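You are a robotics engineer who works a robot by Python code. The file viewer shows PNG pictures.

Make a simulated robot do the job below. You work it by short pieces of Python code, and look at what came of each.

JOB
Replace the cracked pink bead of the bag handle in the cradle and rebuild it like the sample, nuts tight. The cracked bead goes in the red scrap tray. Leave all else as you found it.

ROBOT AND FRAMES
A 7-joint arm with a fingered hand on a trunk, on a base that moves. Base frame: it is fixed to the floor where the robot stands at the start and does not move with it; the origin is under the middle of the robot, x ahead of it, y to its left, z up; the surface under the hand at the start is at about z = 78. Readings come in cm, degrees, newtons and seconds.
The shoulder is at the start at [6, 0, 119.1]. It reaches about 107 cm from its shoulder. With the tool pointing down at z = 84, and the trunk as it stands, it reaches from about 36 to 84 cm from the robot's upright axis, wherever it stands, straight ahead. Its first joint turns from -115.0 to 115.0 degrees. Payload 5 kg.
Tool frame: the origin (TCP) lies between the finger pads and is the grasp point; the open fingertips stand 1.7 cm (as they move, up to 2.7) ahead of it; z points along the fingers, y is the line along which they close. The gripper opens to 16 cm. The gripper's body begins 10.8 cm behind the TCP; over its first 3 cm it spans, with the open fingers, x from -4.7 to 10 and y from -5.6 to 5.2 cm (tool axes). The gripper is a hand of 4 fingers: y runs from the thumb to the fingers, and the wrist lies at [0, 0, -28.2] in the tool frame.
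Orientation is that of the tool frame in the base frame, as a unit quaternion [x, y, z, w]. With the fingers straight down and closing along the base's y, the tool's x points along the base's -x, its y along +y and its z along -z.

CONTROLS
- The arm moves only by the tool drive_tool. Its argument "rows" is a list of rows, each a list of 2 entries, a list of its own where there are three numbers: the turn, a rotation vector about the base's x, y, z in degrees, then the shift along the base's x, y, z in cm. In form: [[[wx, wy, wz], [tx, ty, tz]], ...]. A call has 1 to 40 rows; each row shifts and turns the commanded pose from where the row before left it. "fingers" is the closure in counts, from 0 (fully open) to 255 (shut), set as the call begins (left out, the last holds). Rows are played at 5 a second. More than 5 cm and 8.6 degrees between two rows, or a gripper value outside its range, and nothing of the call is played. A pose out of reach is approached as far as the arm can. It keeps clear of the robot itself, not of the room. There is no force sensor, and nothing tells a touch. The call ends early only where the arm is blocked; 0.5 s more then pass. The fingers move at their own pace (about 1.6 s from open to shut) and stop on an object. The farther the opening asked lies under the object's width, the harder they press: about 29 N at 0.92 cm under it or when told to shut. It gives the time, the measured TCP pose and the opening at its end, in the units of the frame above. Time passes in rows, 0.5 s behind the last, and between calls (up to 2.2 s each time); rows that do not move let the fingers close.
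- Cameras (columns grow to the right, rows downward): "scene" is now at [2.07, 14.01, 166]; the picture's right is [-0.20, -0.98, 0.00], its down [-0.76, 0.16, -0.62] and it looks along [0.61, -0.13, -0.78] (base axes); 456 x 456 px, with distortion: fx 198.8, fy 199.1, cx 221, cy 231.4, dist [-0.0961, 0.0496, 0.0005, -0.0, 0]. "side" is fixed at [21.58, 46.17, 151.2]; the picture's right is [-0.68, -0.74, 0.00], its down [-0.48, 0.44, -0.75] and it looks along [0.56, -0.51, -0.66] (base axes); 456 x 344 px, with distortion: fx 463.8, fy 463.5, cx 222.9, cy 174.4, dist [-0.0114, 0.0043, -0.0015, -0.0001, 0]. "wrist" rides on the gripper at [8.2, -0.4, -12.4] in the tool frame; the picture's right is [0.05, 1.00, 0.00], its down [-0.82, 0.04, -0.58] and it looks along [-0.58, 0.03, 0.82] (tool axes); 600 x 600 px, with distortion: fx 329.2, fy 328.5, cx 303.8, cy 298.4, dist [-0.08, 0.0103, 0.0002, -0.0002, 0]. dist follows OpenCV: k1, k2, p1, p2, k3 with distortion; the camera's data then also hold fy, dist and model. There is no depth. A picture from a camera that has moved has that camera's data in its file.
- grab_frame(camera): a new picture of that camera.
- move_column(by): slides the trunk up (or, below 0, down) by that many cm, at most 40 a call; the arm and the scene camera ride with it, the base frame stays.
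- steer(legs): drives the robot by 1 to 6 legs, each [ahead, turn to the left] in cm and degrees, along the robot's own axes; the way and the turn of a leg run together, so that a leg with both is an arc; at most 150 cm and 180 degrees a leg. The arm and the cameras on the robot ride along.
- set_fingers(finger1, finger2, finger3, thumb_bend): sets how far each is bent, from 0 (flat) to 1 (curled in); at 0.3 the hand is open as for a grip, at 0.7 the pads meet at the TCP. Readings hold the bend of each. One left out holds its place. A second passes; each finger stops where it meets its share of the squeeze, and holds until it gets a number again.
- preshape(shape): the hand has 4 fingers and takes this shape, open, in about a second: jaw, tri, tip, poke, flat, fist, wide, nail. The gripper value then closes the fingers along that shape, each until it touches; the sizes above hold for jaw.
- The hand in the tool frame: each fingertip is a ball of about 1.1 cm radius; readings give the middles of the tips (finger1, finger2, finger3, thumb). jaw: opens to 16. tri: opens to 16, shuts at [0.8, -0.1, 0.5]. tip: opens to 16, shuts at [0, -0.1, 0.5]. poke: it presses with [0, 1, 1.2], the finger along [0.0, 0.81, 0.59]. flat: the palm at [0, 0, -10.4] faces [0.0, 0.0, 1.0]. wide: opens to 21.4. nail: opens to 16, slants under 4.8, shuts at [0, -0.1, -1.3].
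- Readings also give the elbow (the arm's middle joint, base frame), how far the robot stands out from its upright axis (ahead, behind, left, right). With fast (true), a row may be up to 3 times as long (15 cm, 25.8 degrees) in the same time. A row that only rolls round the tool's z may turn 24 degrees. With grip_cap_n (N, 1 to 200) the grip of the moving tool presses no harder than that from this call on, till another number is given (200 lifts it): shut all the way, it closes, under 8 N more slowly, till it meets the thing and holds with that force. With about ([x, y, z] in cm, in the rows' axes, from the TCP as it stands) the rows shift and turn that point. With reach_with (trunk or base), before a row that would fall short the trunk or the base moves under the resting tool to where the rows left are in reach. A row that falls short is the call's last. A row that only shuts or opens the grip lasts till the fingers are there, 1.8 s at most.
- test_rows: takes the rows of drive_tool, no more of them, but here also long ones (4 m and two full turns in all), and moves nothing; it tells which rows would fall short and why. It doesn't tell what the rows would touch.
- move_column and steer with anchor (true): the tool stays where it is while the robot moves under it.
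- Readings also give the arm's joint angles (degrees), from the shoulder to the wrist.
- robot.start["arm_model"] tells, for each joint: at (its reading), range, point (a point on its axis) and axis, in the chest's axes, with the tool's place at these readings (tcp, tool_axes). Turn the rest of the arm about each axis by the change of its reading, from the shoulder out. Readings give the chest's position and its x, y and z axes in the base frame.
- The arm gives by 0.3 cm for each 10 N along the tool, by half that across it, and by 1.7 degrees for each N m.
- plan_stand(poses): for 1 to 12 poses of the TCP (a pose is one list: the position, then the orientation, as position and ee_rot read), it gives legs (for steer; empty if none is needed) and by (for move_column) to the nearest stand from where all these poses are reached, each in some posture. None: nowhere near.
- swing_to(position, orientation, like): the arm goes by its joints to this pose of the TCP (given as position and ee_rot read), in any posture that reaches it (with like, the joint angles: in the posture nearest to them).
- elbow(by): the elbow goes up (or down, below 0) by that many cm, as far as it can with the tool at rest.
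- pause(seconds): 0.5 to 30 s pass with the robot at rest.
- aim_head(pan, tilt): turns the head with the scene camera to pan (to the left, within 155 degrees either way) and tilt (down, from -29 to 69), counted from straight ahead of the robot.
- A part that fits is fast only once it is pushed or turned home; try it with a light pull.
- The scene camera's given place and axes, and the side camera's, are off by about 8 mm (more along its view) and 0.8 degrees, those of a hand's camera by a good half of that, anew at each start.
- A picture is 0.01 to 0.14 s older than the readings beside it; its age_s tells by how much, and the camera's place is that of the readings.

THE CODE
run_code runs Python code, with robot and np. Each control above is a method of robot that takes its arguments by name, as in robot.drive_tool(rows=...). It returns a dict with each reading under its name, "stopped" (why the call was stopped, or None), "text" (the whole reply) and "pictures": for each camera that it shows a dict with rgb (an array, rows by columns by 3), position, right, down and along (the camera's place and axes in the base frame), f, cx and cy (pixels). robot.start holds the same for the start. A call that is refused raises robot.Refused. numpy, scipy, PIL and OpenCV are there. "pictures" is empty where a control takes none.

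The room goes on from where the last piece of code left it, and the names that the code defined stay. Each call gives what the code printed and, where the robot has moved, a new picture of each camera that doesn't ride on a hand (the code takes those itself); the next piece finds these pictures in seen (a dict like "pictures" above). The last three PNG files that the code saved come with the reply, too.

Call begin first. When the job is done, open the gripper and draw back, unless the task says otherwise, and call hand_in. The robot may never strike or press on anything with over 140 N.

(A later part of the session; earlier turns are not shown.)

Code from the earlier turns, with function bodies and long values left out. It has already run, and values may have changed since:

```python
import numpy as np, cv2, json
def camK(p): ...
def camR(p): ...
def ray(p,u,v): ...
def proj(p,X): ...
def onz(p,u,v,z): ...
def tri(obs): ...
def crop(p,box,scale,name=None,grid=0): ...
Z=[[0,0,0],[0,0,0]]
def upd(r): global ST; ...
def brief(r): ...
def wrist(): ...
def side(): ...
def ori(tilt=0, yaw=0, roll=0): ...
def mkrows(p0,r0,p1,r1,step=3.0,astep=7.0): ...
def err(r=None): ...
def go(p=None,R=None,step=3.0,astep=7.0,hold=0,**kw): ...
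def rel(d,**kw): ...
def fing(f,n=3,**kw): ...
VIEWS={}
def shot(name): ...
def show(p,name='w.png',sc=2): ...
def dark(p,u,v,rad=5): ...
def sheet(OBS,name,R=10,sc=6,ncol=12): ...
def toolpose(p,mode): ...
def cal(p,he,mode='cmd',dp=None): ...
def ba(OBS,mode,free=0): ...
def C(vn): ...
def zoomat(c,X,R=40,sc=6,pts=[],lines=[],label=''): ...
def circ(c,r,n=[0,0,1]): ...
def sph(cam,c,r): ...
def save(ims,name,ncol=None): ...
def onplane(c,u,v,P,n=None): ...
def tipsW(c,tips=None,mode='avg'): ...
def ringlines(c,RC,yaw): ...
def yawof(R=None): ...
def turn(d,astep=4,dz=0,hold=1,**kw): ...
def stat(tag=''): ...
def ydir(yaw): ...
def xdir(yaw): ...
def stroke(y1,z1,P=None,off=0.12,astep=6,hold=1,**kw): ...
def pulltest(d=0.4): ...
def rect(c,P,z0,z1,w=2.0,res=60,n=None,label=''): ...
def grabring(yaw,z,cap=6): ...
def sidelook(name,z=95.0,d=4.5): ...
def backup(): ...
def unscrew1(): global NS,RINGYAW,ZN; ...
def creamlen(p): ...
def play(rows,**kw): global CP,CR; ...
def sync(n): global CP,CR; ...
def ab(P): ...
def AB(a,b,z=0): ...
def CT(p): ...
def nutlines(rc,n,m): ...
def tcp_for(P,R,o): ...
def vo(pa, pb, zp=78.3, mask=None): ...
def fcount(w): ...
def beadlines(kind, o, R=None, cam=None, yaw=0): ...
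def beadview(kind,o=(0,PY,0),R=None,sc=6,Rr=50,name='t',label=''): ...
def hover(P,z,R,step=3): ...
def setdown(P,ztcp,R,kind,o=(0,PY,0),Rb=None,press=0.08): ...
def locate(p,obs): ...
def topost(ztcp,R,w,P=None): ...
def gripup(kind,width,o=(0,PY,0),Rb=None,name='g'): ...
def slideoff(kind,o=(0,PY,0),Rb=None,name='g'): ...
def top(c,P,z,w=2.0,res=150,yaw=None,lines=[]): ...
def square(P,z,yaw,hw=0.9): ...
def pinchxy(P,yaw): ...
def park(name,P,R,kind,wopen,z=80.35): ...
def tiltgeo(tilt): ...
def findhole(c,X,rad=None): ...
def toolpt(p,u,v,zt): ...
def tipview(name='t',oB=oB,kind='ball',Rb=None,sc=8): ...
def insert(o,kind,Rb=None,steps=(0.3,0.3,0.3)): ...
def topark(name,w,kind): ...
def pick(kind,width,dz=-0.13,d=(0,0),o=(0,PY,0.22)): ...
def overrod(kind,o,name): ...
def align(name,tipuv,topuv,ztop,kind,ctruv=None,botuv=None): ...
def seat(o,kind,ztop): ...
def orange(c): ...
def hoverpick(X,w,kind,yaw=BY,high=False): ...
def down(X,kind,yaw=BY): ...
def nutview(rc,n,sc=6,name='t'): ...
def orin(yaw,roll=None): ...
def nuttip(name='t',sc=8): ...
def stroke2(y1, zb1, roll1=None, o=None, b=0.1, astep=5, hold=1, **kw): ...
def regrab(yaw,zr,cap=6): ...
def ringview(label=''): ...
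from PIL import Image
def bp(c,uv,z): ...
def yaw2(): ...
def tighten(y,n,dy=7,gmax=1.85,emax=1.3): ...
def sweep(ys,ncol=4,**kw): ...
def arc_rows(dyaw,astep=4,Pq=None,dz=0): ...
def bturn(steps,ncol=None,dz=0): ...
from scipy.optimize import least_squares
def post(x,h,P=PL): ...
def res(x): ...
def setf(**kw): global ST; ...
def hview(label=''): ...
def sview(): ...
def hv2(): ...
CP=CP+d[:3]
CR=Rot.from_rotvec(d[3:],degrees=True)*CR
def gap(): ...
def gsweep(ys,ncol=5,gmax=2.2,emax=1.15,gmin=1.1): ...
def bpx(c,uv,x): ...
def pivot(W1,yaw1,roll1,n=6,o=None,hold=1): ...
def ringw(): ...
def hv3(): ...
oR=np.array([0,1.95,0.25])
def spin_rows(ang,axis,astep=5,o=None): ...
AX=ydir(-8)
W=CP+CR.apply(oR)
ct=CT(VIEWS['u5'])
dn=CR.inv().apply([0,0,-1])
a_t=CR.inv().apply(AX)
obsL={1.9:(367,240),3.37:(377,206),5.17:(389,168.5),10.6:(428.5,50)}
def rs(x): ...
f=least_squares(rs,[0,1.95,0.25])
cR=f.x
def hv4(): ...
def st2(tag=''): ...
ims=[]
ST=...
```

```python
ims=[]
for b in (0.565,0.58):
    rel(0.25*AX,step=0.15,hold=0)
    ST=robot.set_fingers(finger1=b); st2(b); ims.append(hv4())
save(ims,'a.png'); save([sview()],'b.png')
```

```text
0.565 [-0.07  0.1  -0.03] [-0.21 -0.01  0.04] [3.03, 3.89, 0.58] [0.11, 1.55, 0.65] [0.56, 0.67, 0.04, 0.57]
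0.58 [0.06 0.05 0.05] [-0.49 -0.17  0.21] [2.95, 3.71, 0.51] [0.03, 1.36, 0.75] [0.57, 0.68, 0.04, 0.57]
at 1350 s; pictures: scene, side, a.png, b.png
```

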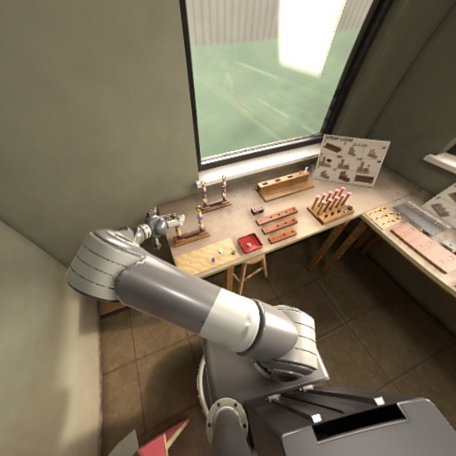

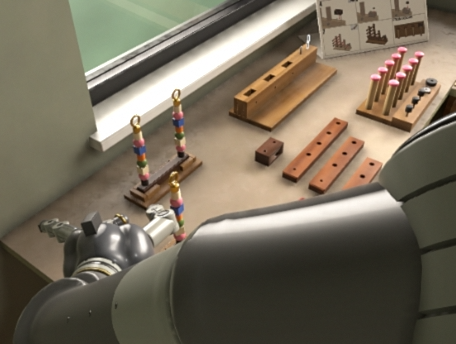

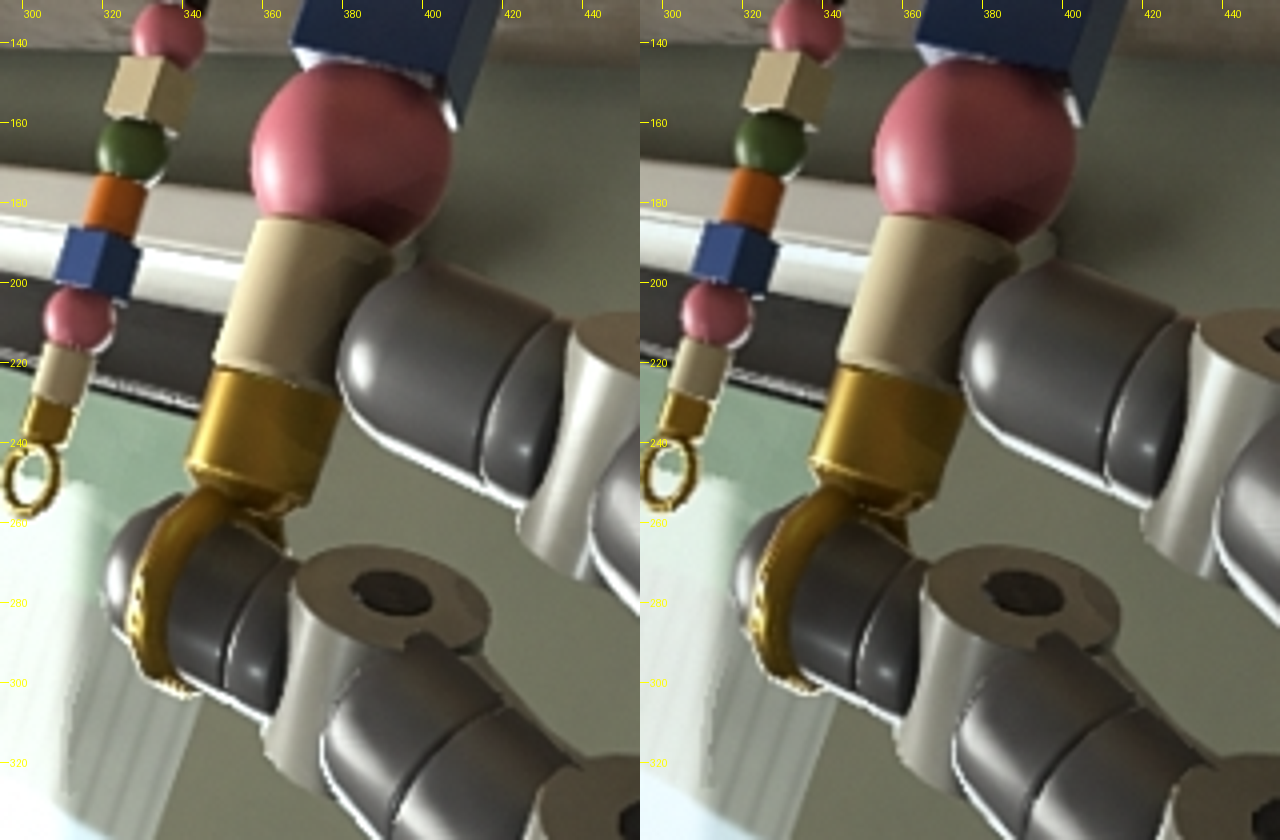

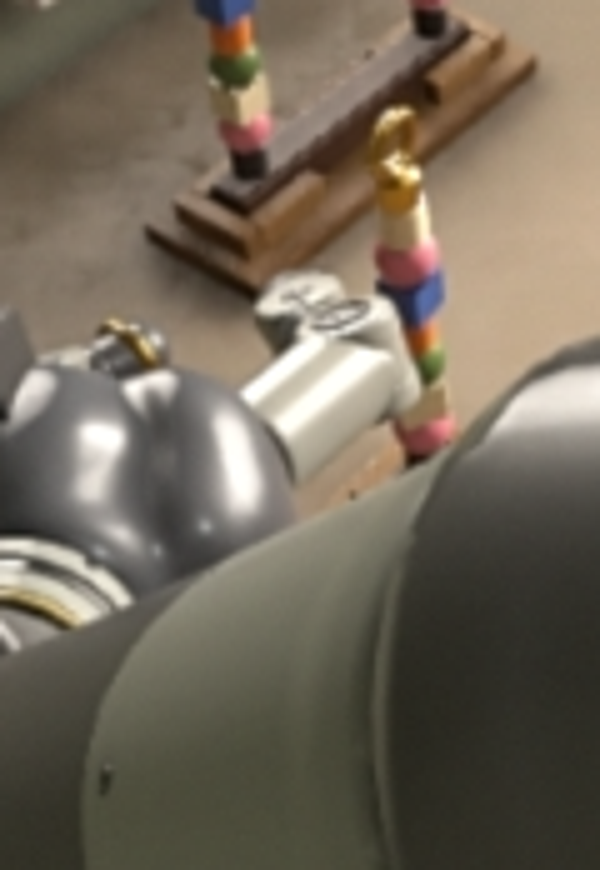

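```python
ims=[]
for b in (0.592,0.604):
    rel(0.2*AX,step=0.1,hold=0)
    ST=robot.set_fingers(finger1=b); st2(b); ims.append(hv4())
save(ims,'a.png'); save([sview()],'b.png')
```

```text
0.592 [ 0.12  0.04 -0.05] [-0.63 -0.12  0.25] [3.08, 3.3, 0.67] [-0.03, 1.3, 0.51] [0.59, 0.69, 0.04, 0.57]
0.604 [ 0.06  0.08 -0.08] [-0.65 -0.21  0.28] [2.96, 3.07, 0.57] [0.01, 1.17, 0.61] [0.6, 0.69, 0.04, 0.57]
at 1359 s; pictures: scene, side, a.png, b.png
```

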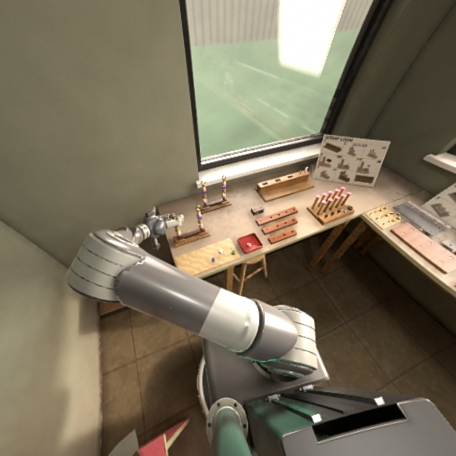

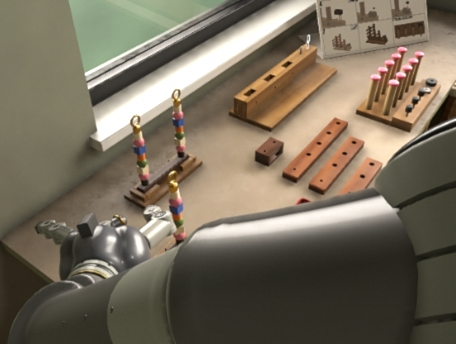

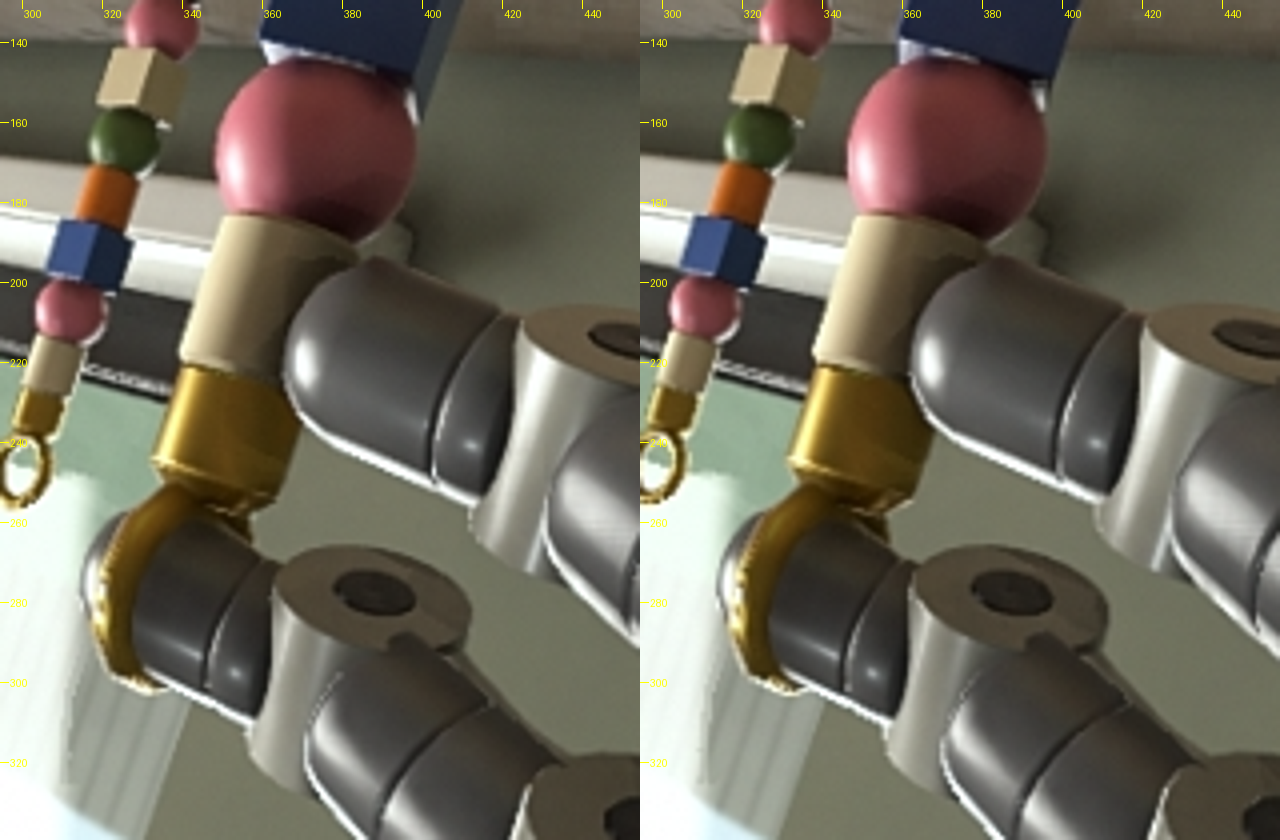

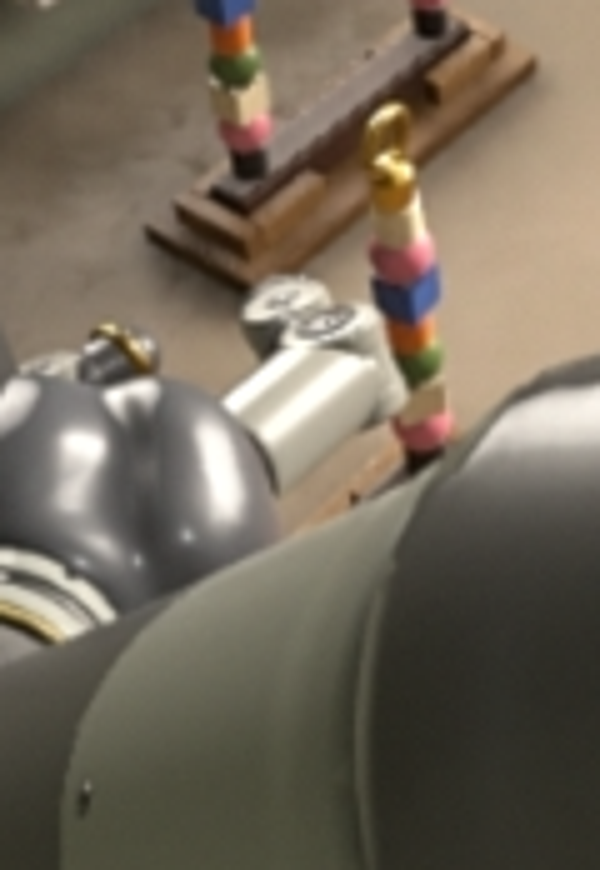

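```python
oR=np.array([0,1.1,0.7]); print(CP+CR.apply(oR))
rel(-0.25*AX,step=0.15,hold=0)
ims=[]
for a in (-5,-5):
    play(spin_rows(a,AX,astep=1.7)+[Z]); st2(); ims.append(hv4())
save(ims,'a.png'); save([sview()],'b.png'); print(ST['elbow'],ST['joint angles'])
```

```text
[68.15 24.46 98.32]
 [0.19 0.09 0.09] [-0.54 -0.28  0.11] [2.99, 3.22, 0.56] [0.02, 1.24, 0.62] [0.59, 0.69, 0.03, 0.57]
 [ 0.07  0.28 -0.03] [-0.   -0.25  0.15] [2.99, 3.12, 0.57] [-0.01, 1.54, 0.73] [0.6, 0.67, 0.03, 0.57]
[19.16, 33.25, 134.12] [-72.0, 62.6, -35.9, 93.5, -75.0, 61.3, 22.8]
at 1366 s; pictures: scene, side, a.png, b.png
```

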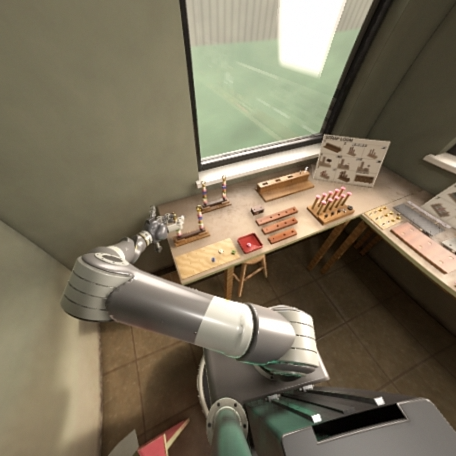

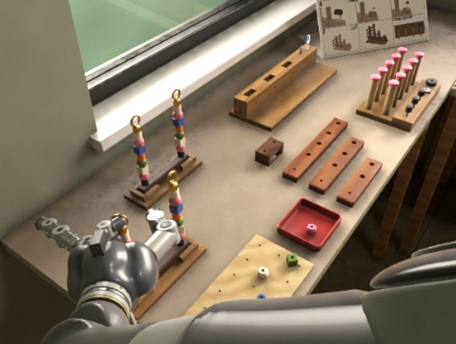

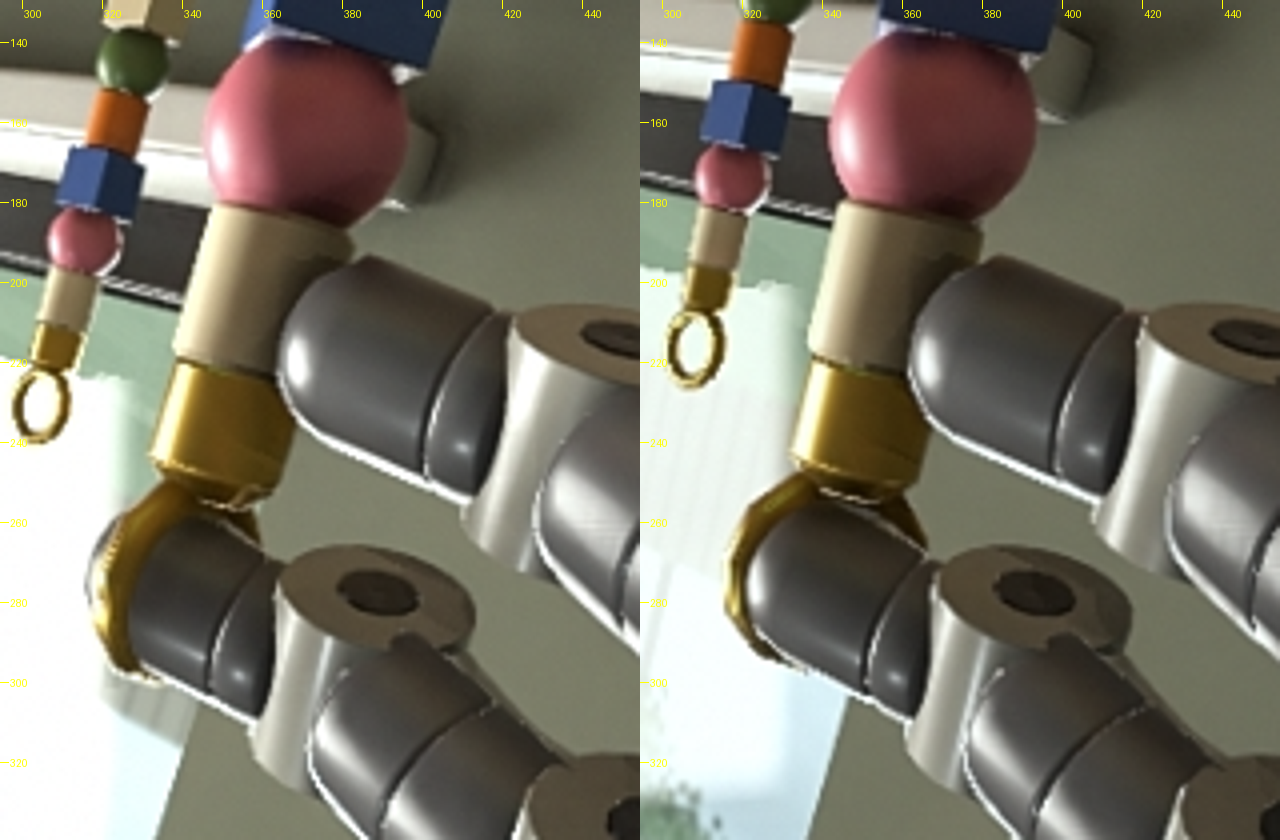

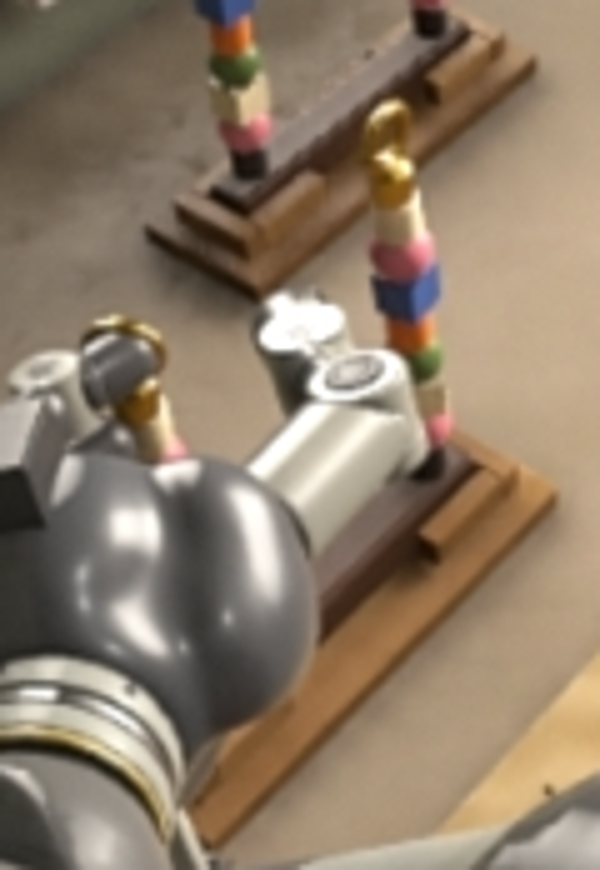

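```python
ims=[]
rel(0.5*AX,step=0.15,hold=1); st2(); ims.append(hv4())
rel(0.6*AX,step=0.2,hold=1); st2(); ims.append(hv4())
save(ims,'a.png'); save([sview()],'b.png')
```

```text
[0.05 0.15 0.25] [-0.09 -0.14 -0.09] [2.99, 3.12, 0.57] [0.05, 1.5, 0.67] [0.6, 0.68, 0.03, 0.57]
 [0.15 0.09 0.04] [ 0.05 -0.02 -0.03] [2.99, 3.12, 0.57] [-0.03, 1.44, 0.64] [0.6, 0.68, 0.03, 0.57]
at 1369 s; pictures: scene, side, a.png, b.png
```

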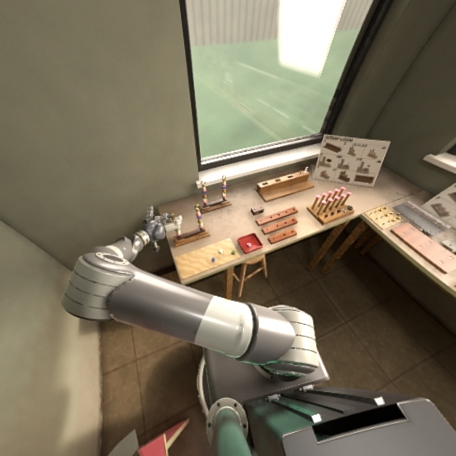

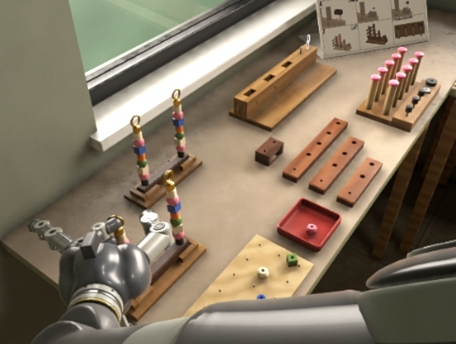

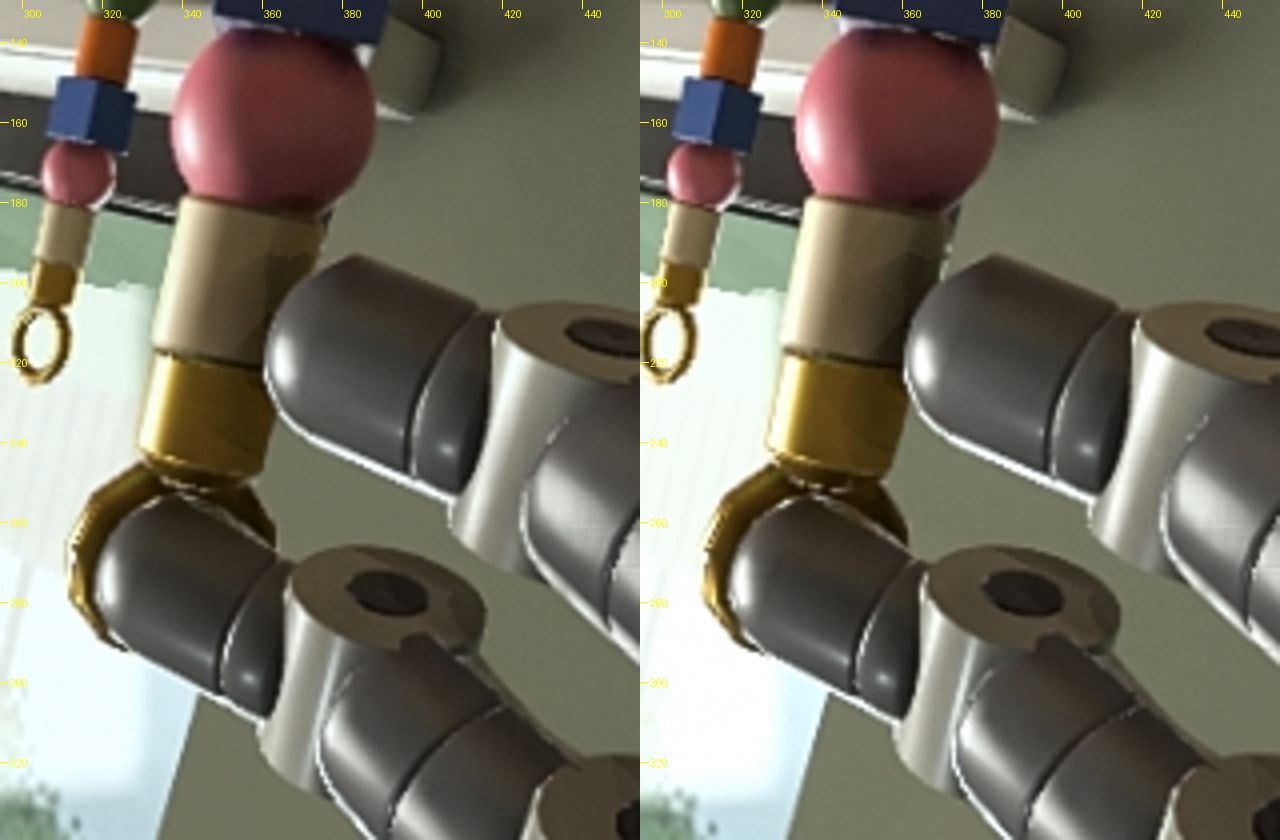

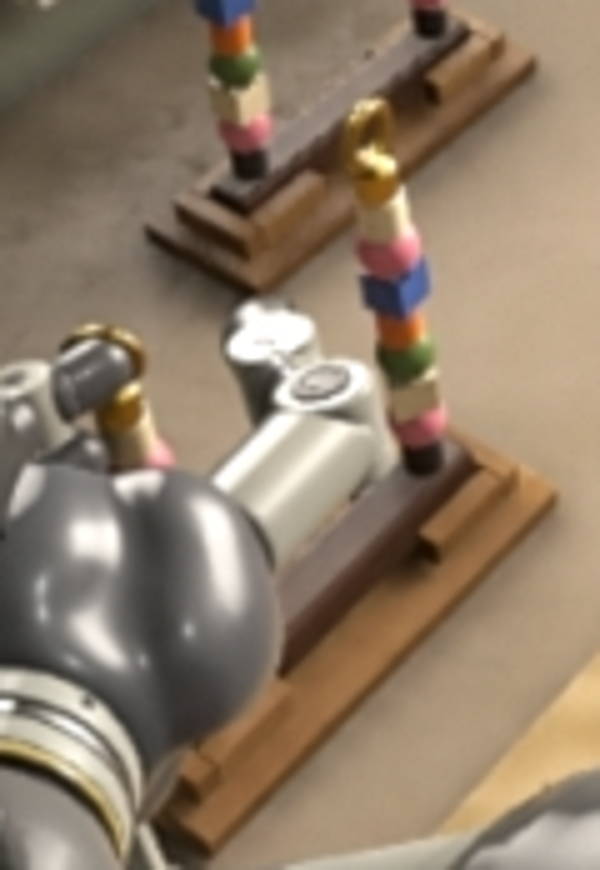

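```python
rel(-1.1*AX,step=0.2,hold=1); st2()
shot('u6'); ct=CT(VIEWS['u6'])
Image.fromarray(np.array(crop(VIEWS['u6'],(290,120,430,320),6,grid=10))).save('a.png'); save([sview()],'b.png')
Image.fromarray(VIEWS['u6']['rgb']).resize((1200,1200),Image.BICUBIC).save('c.png')
print(CR.inv().apply([0,0,-1]))
```

```text
[-0.    0.17  0.08] [-0.1  -0.05  0.17] [2.99, 3.12, 0.57] [0.03, 1.55, 0.66] [0.6, 0.67, 0.03, 0.57]
[0.95 0.17 0.28]
at 1371 s; pictures: scene, side, a.png, b.png, c.png
```

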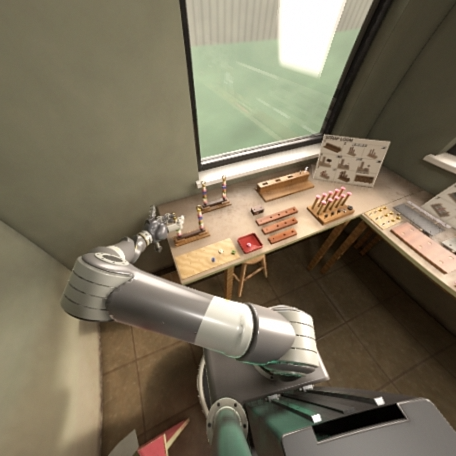

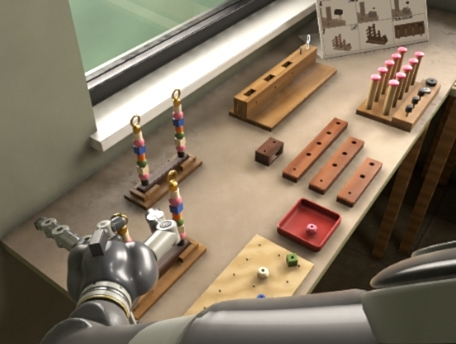

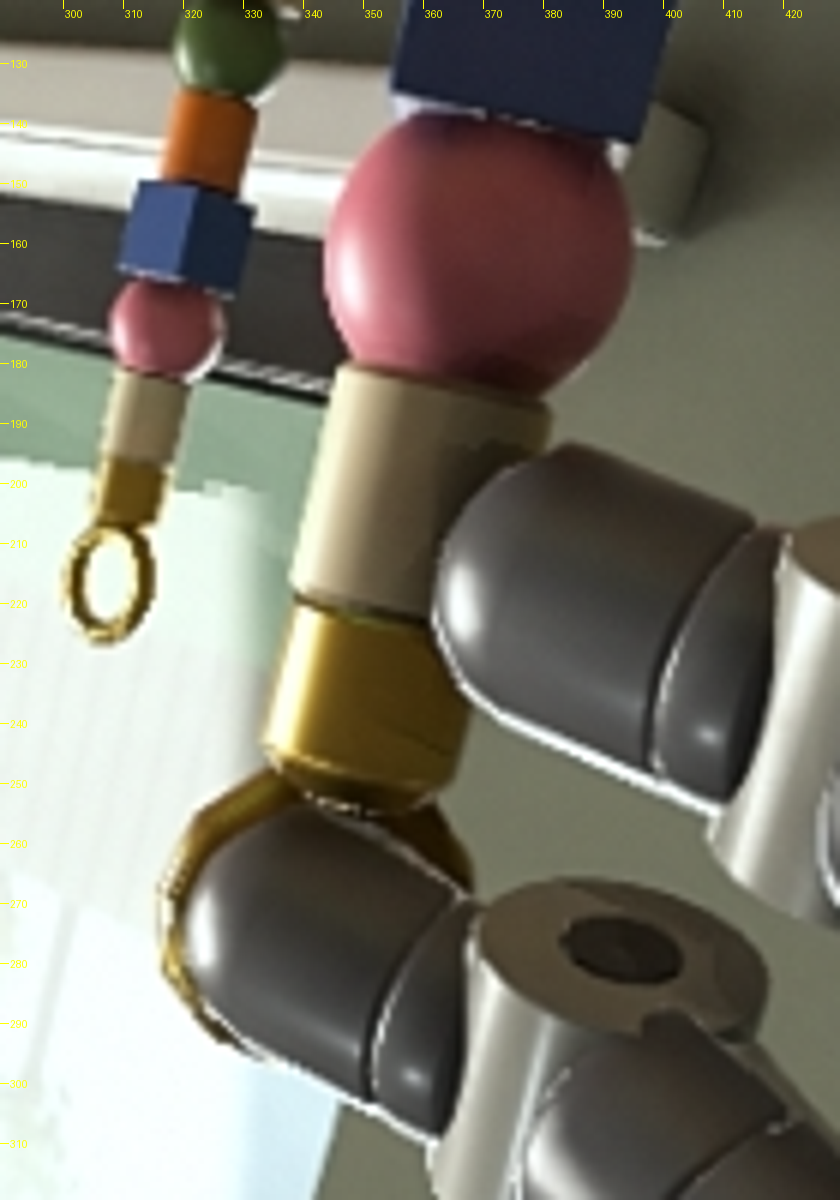

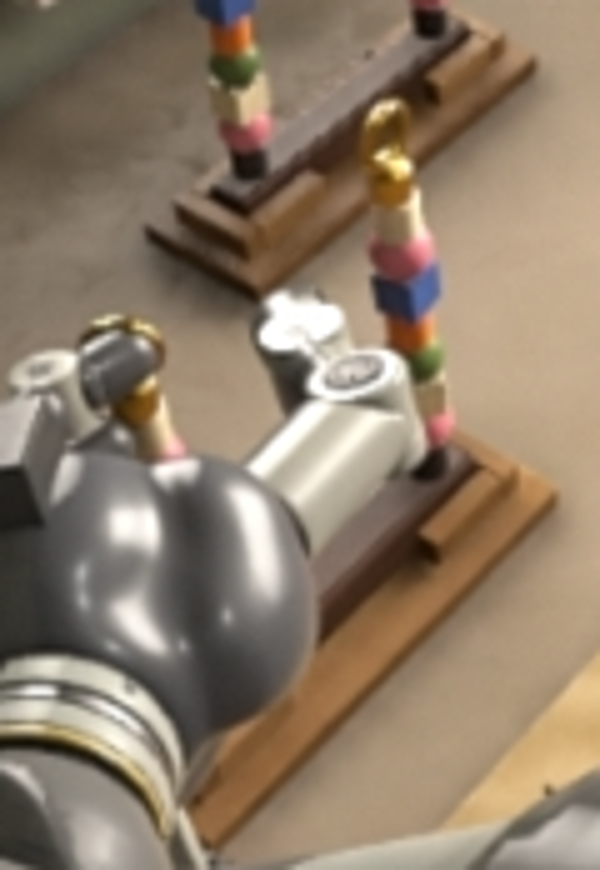

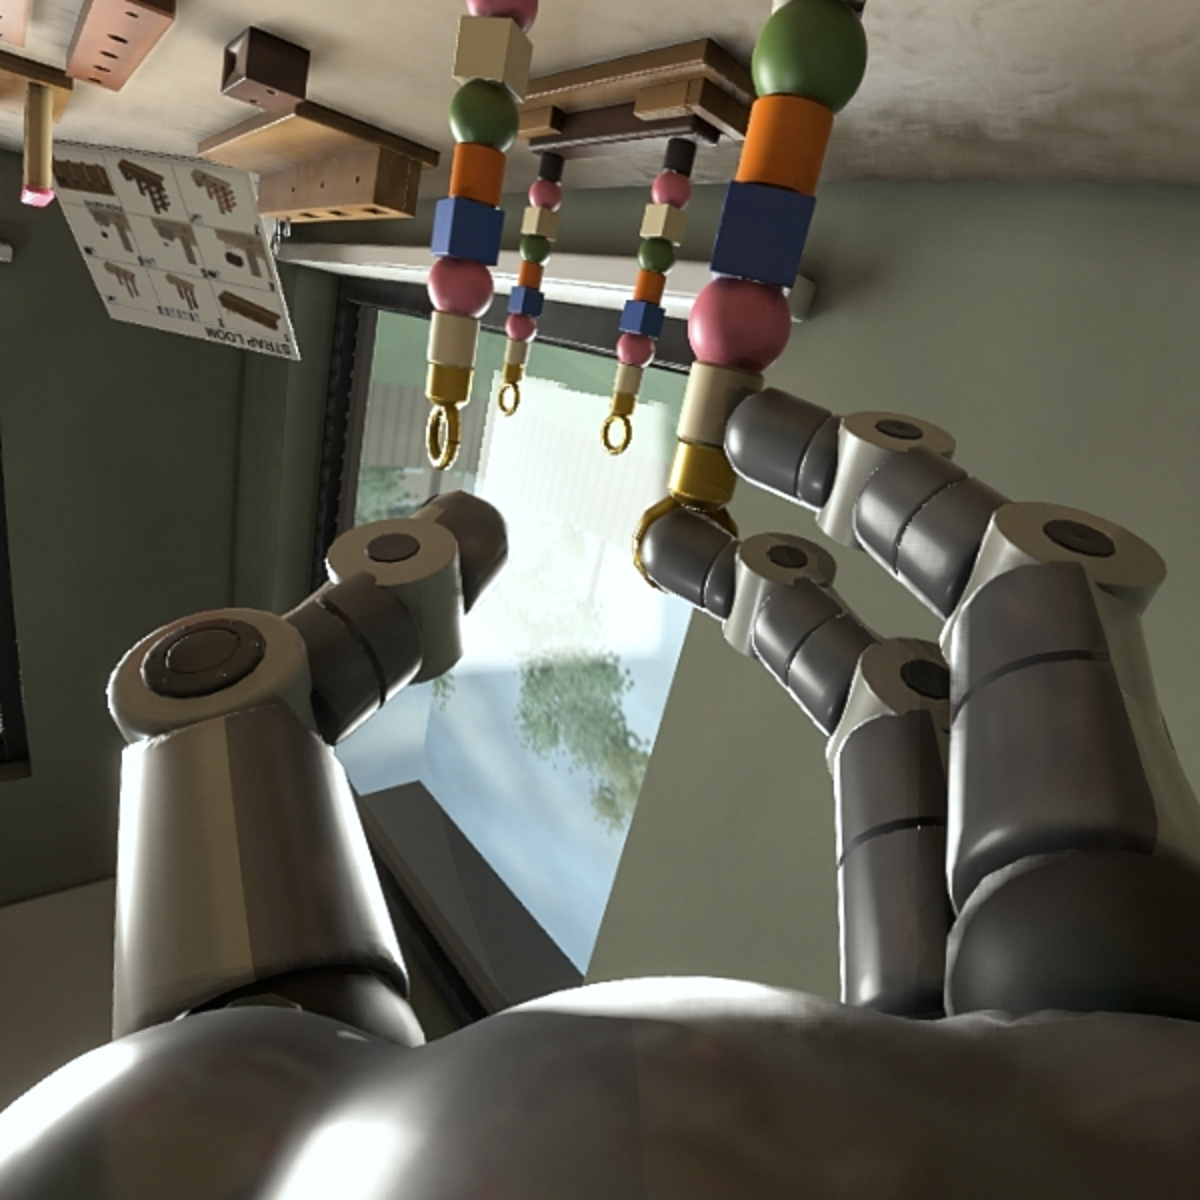

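```python
c=C('u6'); Wr=np.array([68.3,24.6,98.25]); v=c['position']-Wr; v[2]=0; v/=np.linalg.norm(v)
ang=np.degrees(np.arctan2(v[1],v[0])); print('to camera',ang,'AX',np.degrees(np.arctan2(AX[1],AX[0])))
NA=np.array([np.cos(np.radians(ang-15)),np.sin(np.radians(ang-15)),0]); print(NA, CR.inv().apply(NA))
ims=[]
for d in (0.5,0.5):
    rel(d*NA,step=0.17,hold=1); st2(); ims.append(hv4())
save(ims,'a.png'); save([sview()],'b.png')
```

```text
to camera 152.14624296092734 AX 82.0
[-0.73  0.68  0.  ] [ 0.27  0.09 -0.96]
 [-0.    0.19  0.11] [-0.35 -0.39 -0.05] [2.99, 3.12, 0.57] [0.0, 1.45, 0.71] [0.6, 0.67, 0.03, 0.57]
 [0.17 0.01 0.03] [-0.08  0.13 -0.04] [2.99, 3.12, 0.57] [0.0, 1.45, 0.71] [0.6, 0.68, 0.03, 0.57]
at 1373 s; pictures: scene, side, a.png, b.png
```

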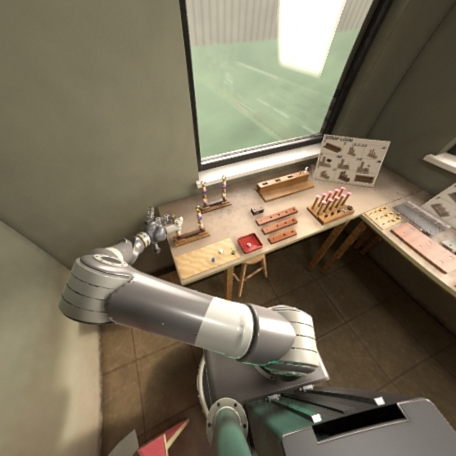

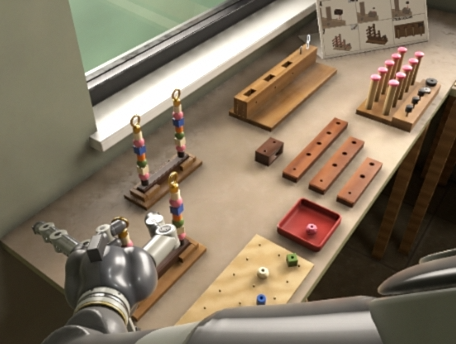

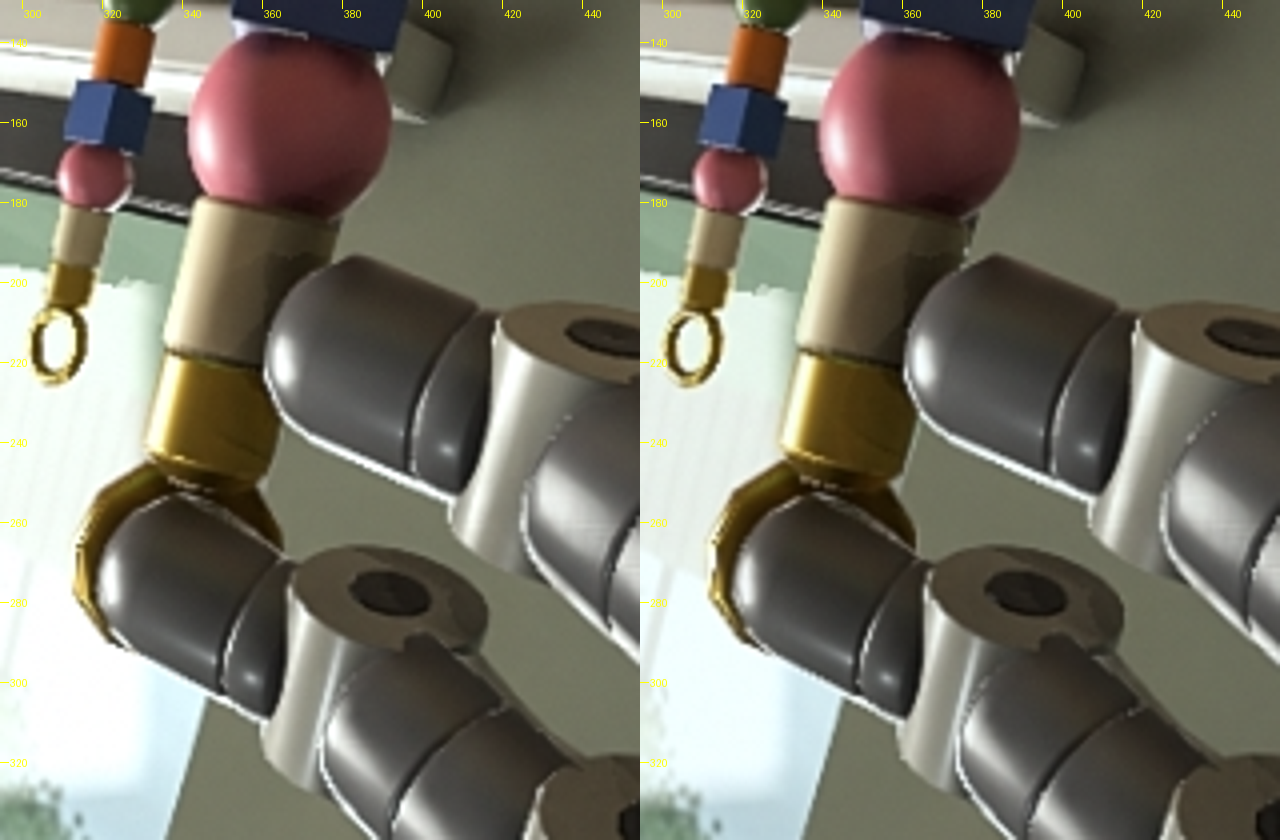

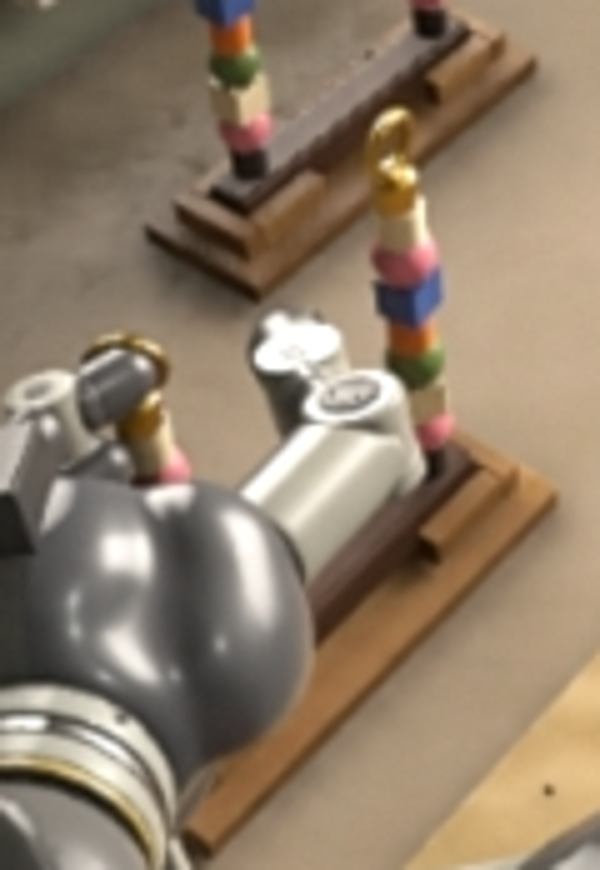

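```python
ims=[ims[-1]]; sv=[sview()]
rel(0.5*NA,step=0.17,hold=1); st2(); ims.append(hv4()); sv.append(sview())
save(ims,'a.png'); save(sv,'b.png')
```

```text
[ 0.03 -0.02  0.18] [-0.1   0.04 -0.01] [2.99, 3.12, 0.57] [0.0, 1.45, 0.71] [0.6, 0.68, 0.03, 0.57]
at 1374 s; pictures: scene, side, a.png, b.png
```

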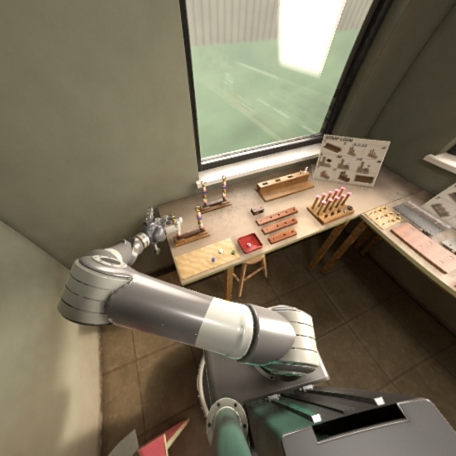

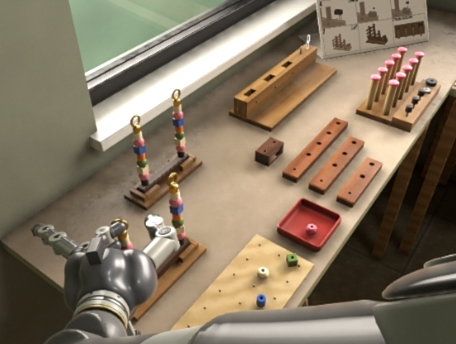

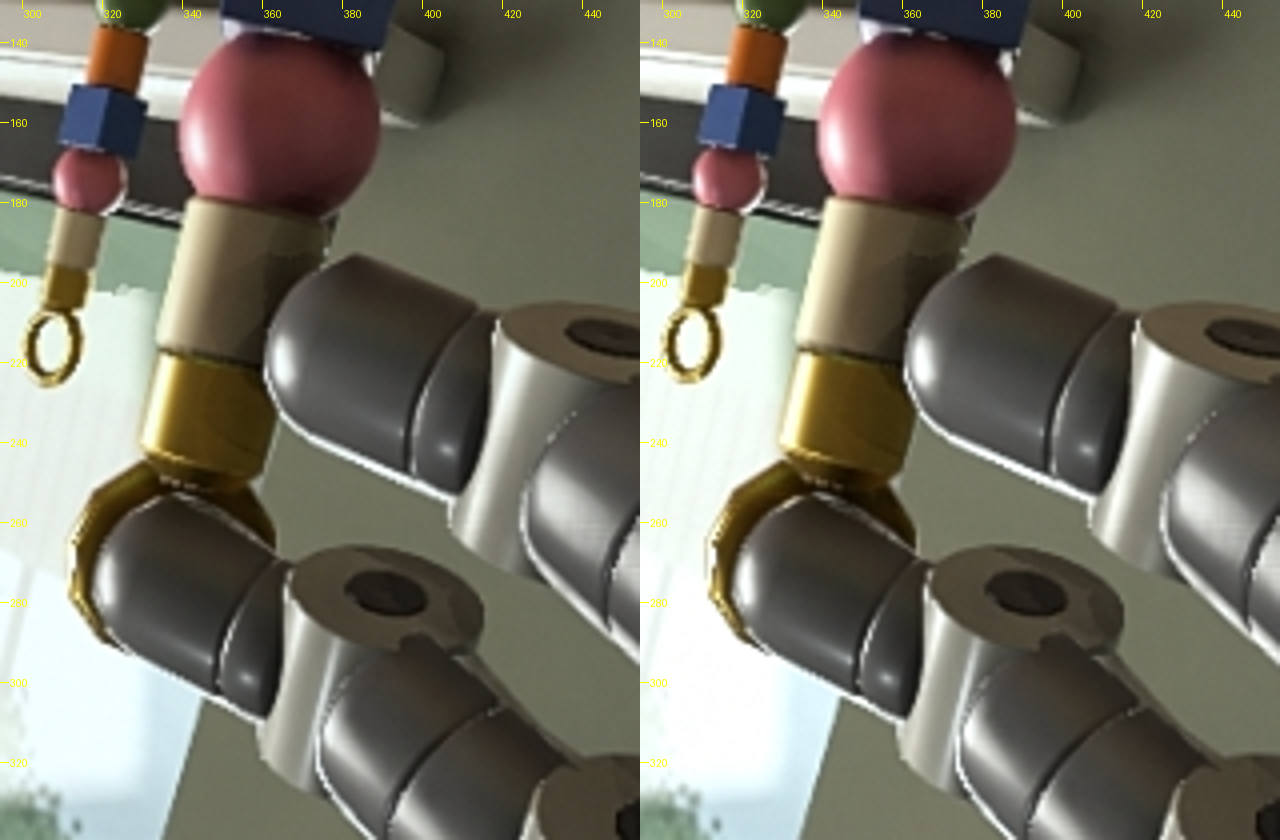

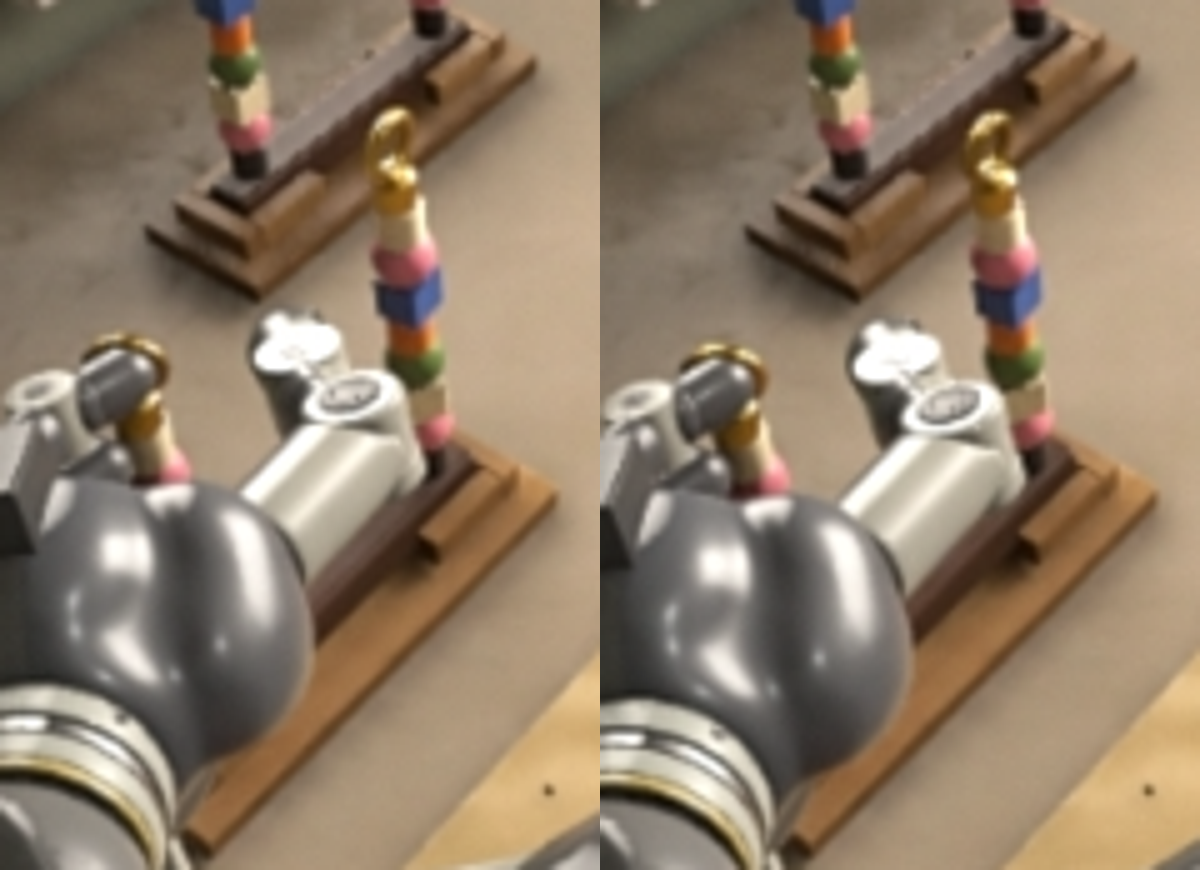

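```python
def wpt(i): return CP+CR.apply(ST['fingertips'][i])
def geo():
    b=wpt(1); p=wpt(0); d=p-b; print('ball',np.round(b,2),'f1',np.round(p,2),'horiz %.2f dir %.0f below %.2f'%(np.linalg.norm(d[:2]),np.degrees(np.arctan2(d[1],d[0])),-d[2]))
geo()
shot('u7'); c=C('u7')
def postfit(c,pts):
    f=least_squares(lambda x: np.concatenate([proj(c,np.array([x[0],x[1],x[2]-L])+L*np.array([x[3],x[4],0]))[0]-(np.array(uv)-0.25) for L,uv in pts.items()]+[x[3:]*20]),[68,24.5,98.2,0,0]); return np.round(f.x,2)
Image.fromarray(VIEWS['u7']['rgb']).resize((1200,1200),Image.BICUBIC).save('a.png')
```

```text
ball [67.23 25.5  98.27] f1 [67.16 27.03 95.2 ] horiz 1.53 dir 92 below 3.07
at 1374 s; pictures: a.png
```

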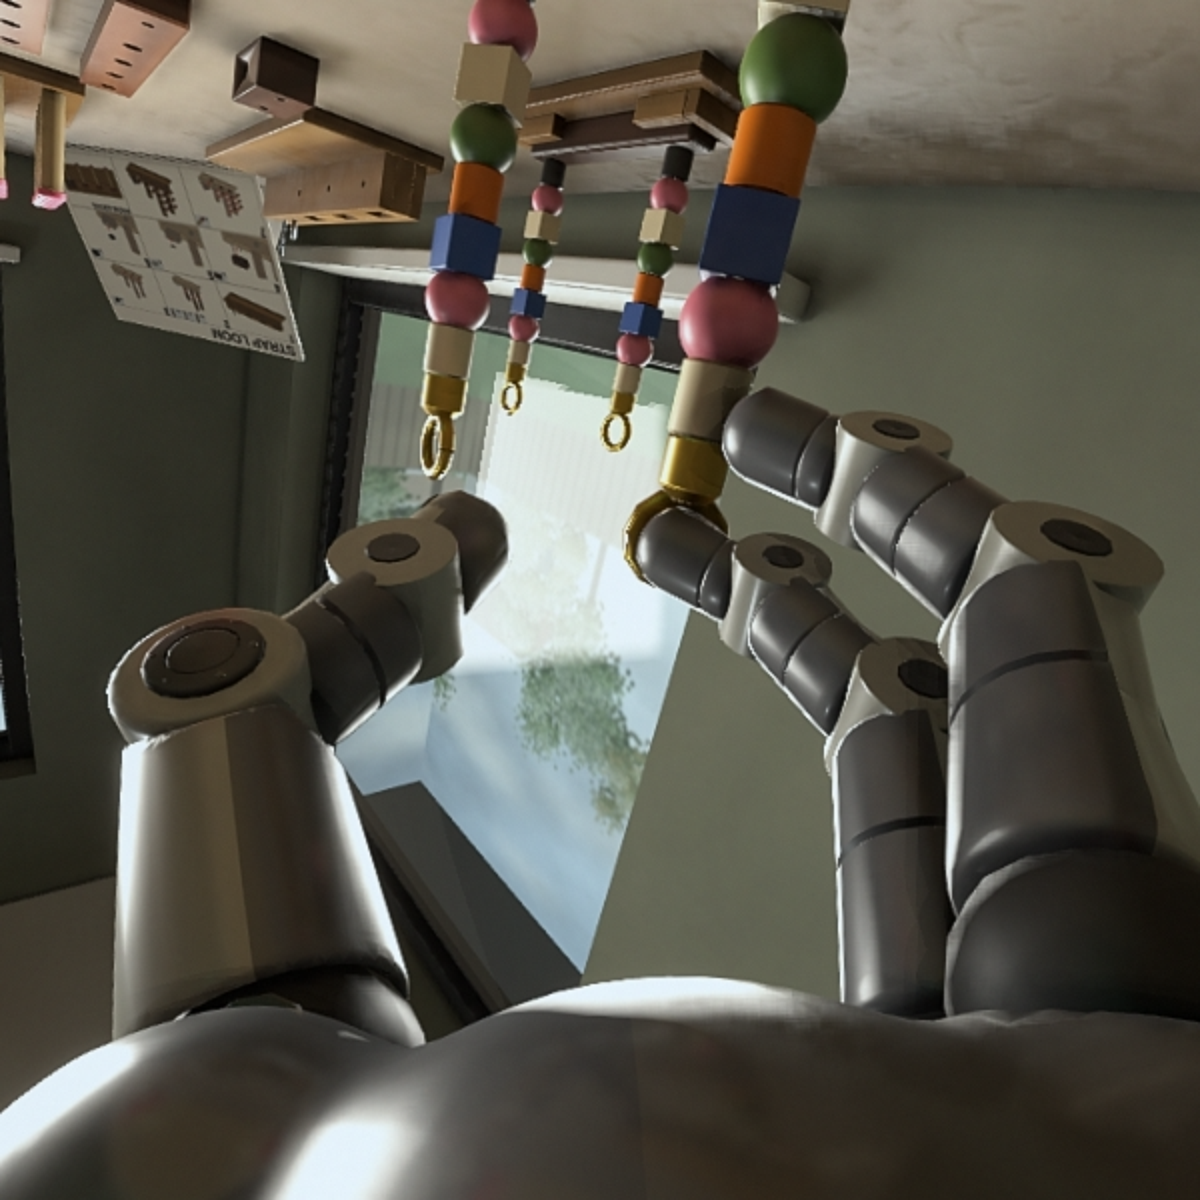

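```python
def postfit(vn,pts,wd):
    p=VIEWS[vn]; ct=CT(p); R=p['cr']
    def rs(x):
        d=R.inv().apply([x[3],x[4],-1]); d/=np.linalg.norm(d); r=[proj(ct,x[:3]+L*d)[0]-(np.array(uv)-0.25) for L,uv in pts.items()]
        # the foot of the post stays in the slot
        foot=p['cp']+R.apply(x[:3]+17*d); r.append((foot[:2]-np.array([68.2,24.45]))*15); r.append([(foot[2]-81.25)*3])
        return np.concatenate(r)
    f=least_squares(rs,[0,1.3,1,0,0]); x=f.x
    print('ring centre tool',np.round(x[:3],2),'world',np.round(p['cp']+R.apply(x[:3]),2),'tips',p['tips'][1],np.round(rs(x),1)); return x
x=postfit('u7',{10.6:(397,33.5),5.17:(364.5,161),3.37:(355,200),1.9:(347,233)},0)
x=postfit('u6',{10.6:(405,28),5.17:(369.5,162),3.37:(359.5,202),1.9:(351,235)},0)
x=postfit('u5',{10.6:(428.5,50),5.17:(389,168.5),3.37:(377,206),1.9:(367,240)},0)
```

```text
ring centre tool [0.16 1.44 0.56] world [67.06 25.59 98.15] tips [0.0, 1.45, 0.71] [-2.5 -0.6  0.3 -0.3  0.3  0.9  0.7 -0.3  1.   1.9 -0.1]
ring centre tool [-0.08  1.69  1.02] world [68.73 24.48 98.22] tips [0.03, 1.55, 0.66] [-1.8 -1.   0.2  0.7  0.   1.   0.7 -0.8  1.   1.5 -0.1]
ring centre tool [ 0.25  2.11 -0.15] world [67.91 24.89 98.2 ] tips [0.02, 1.37, 0.77] [-1.8 -0.9  0.6 -0.2  0.2  1.6  0.1 -0.8  0.8  1.3 -0.1]
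at 1374 s; pictures: none, as the robot has not moved
```

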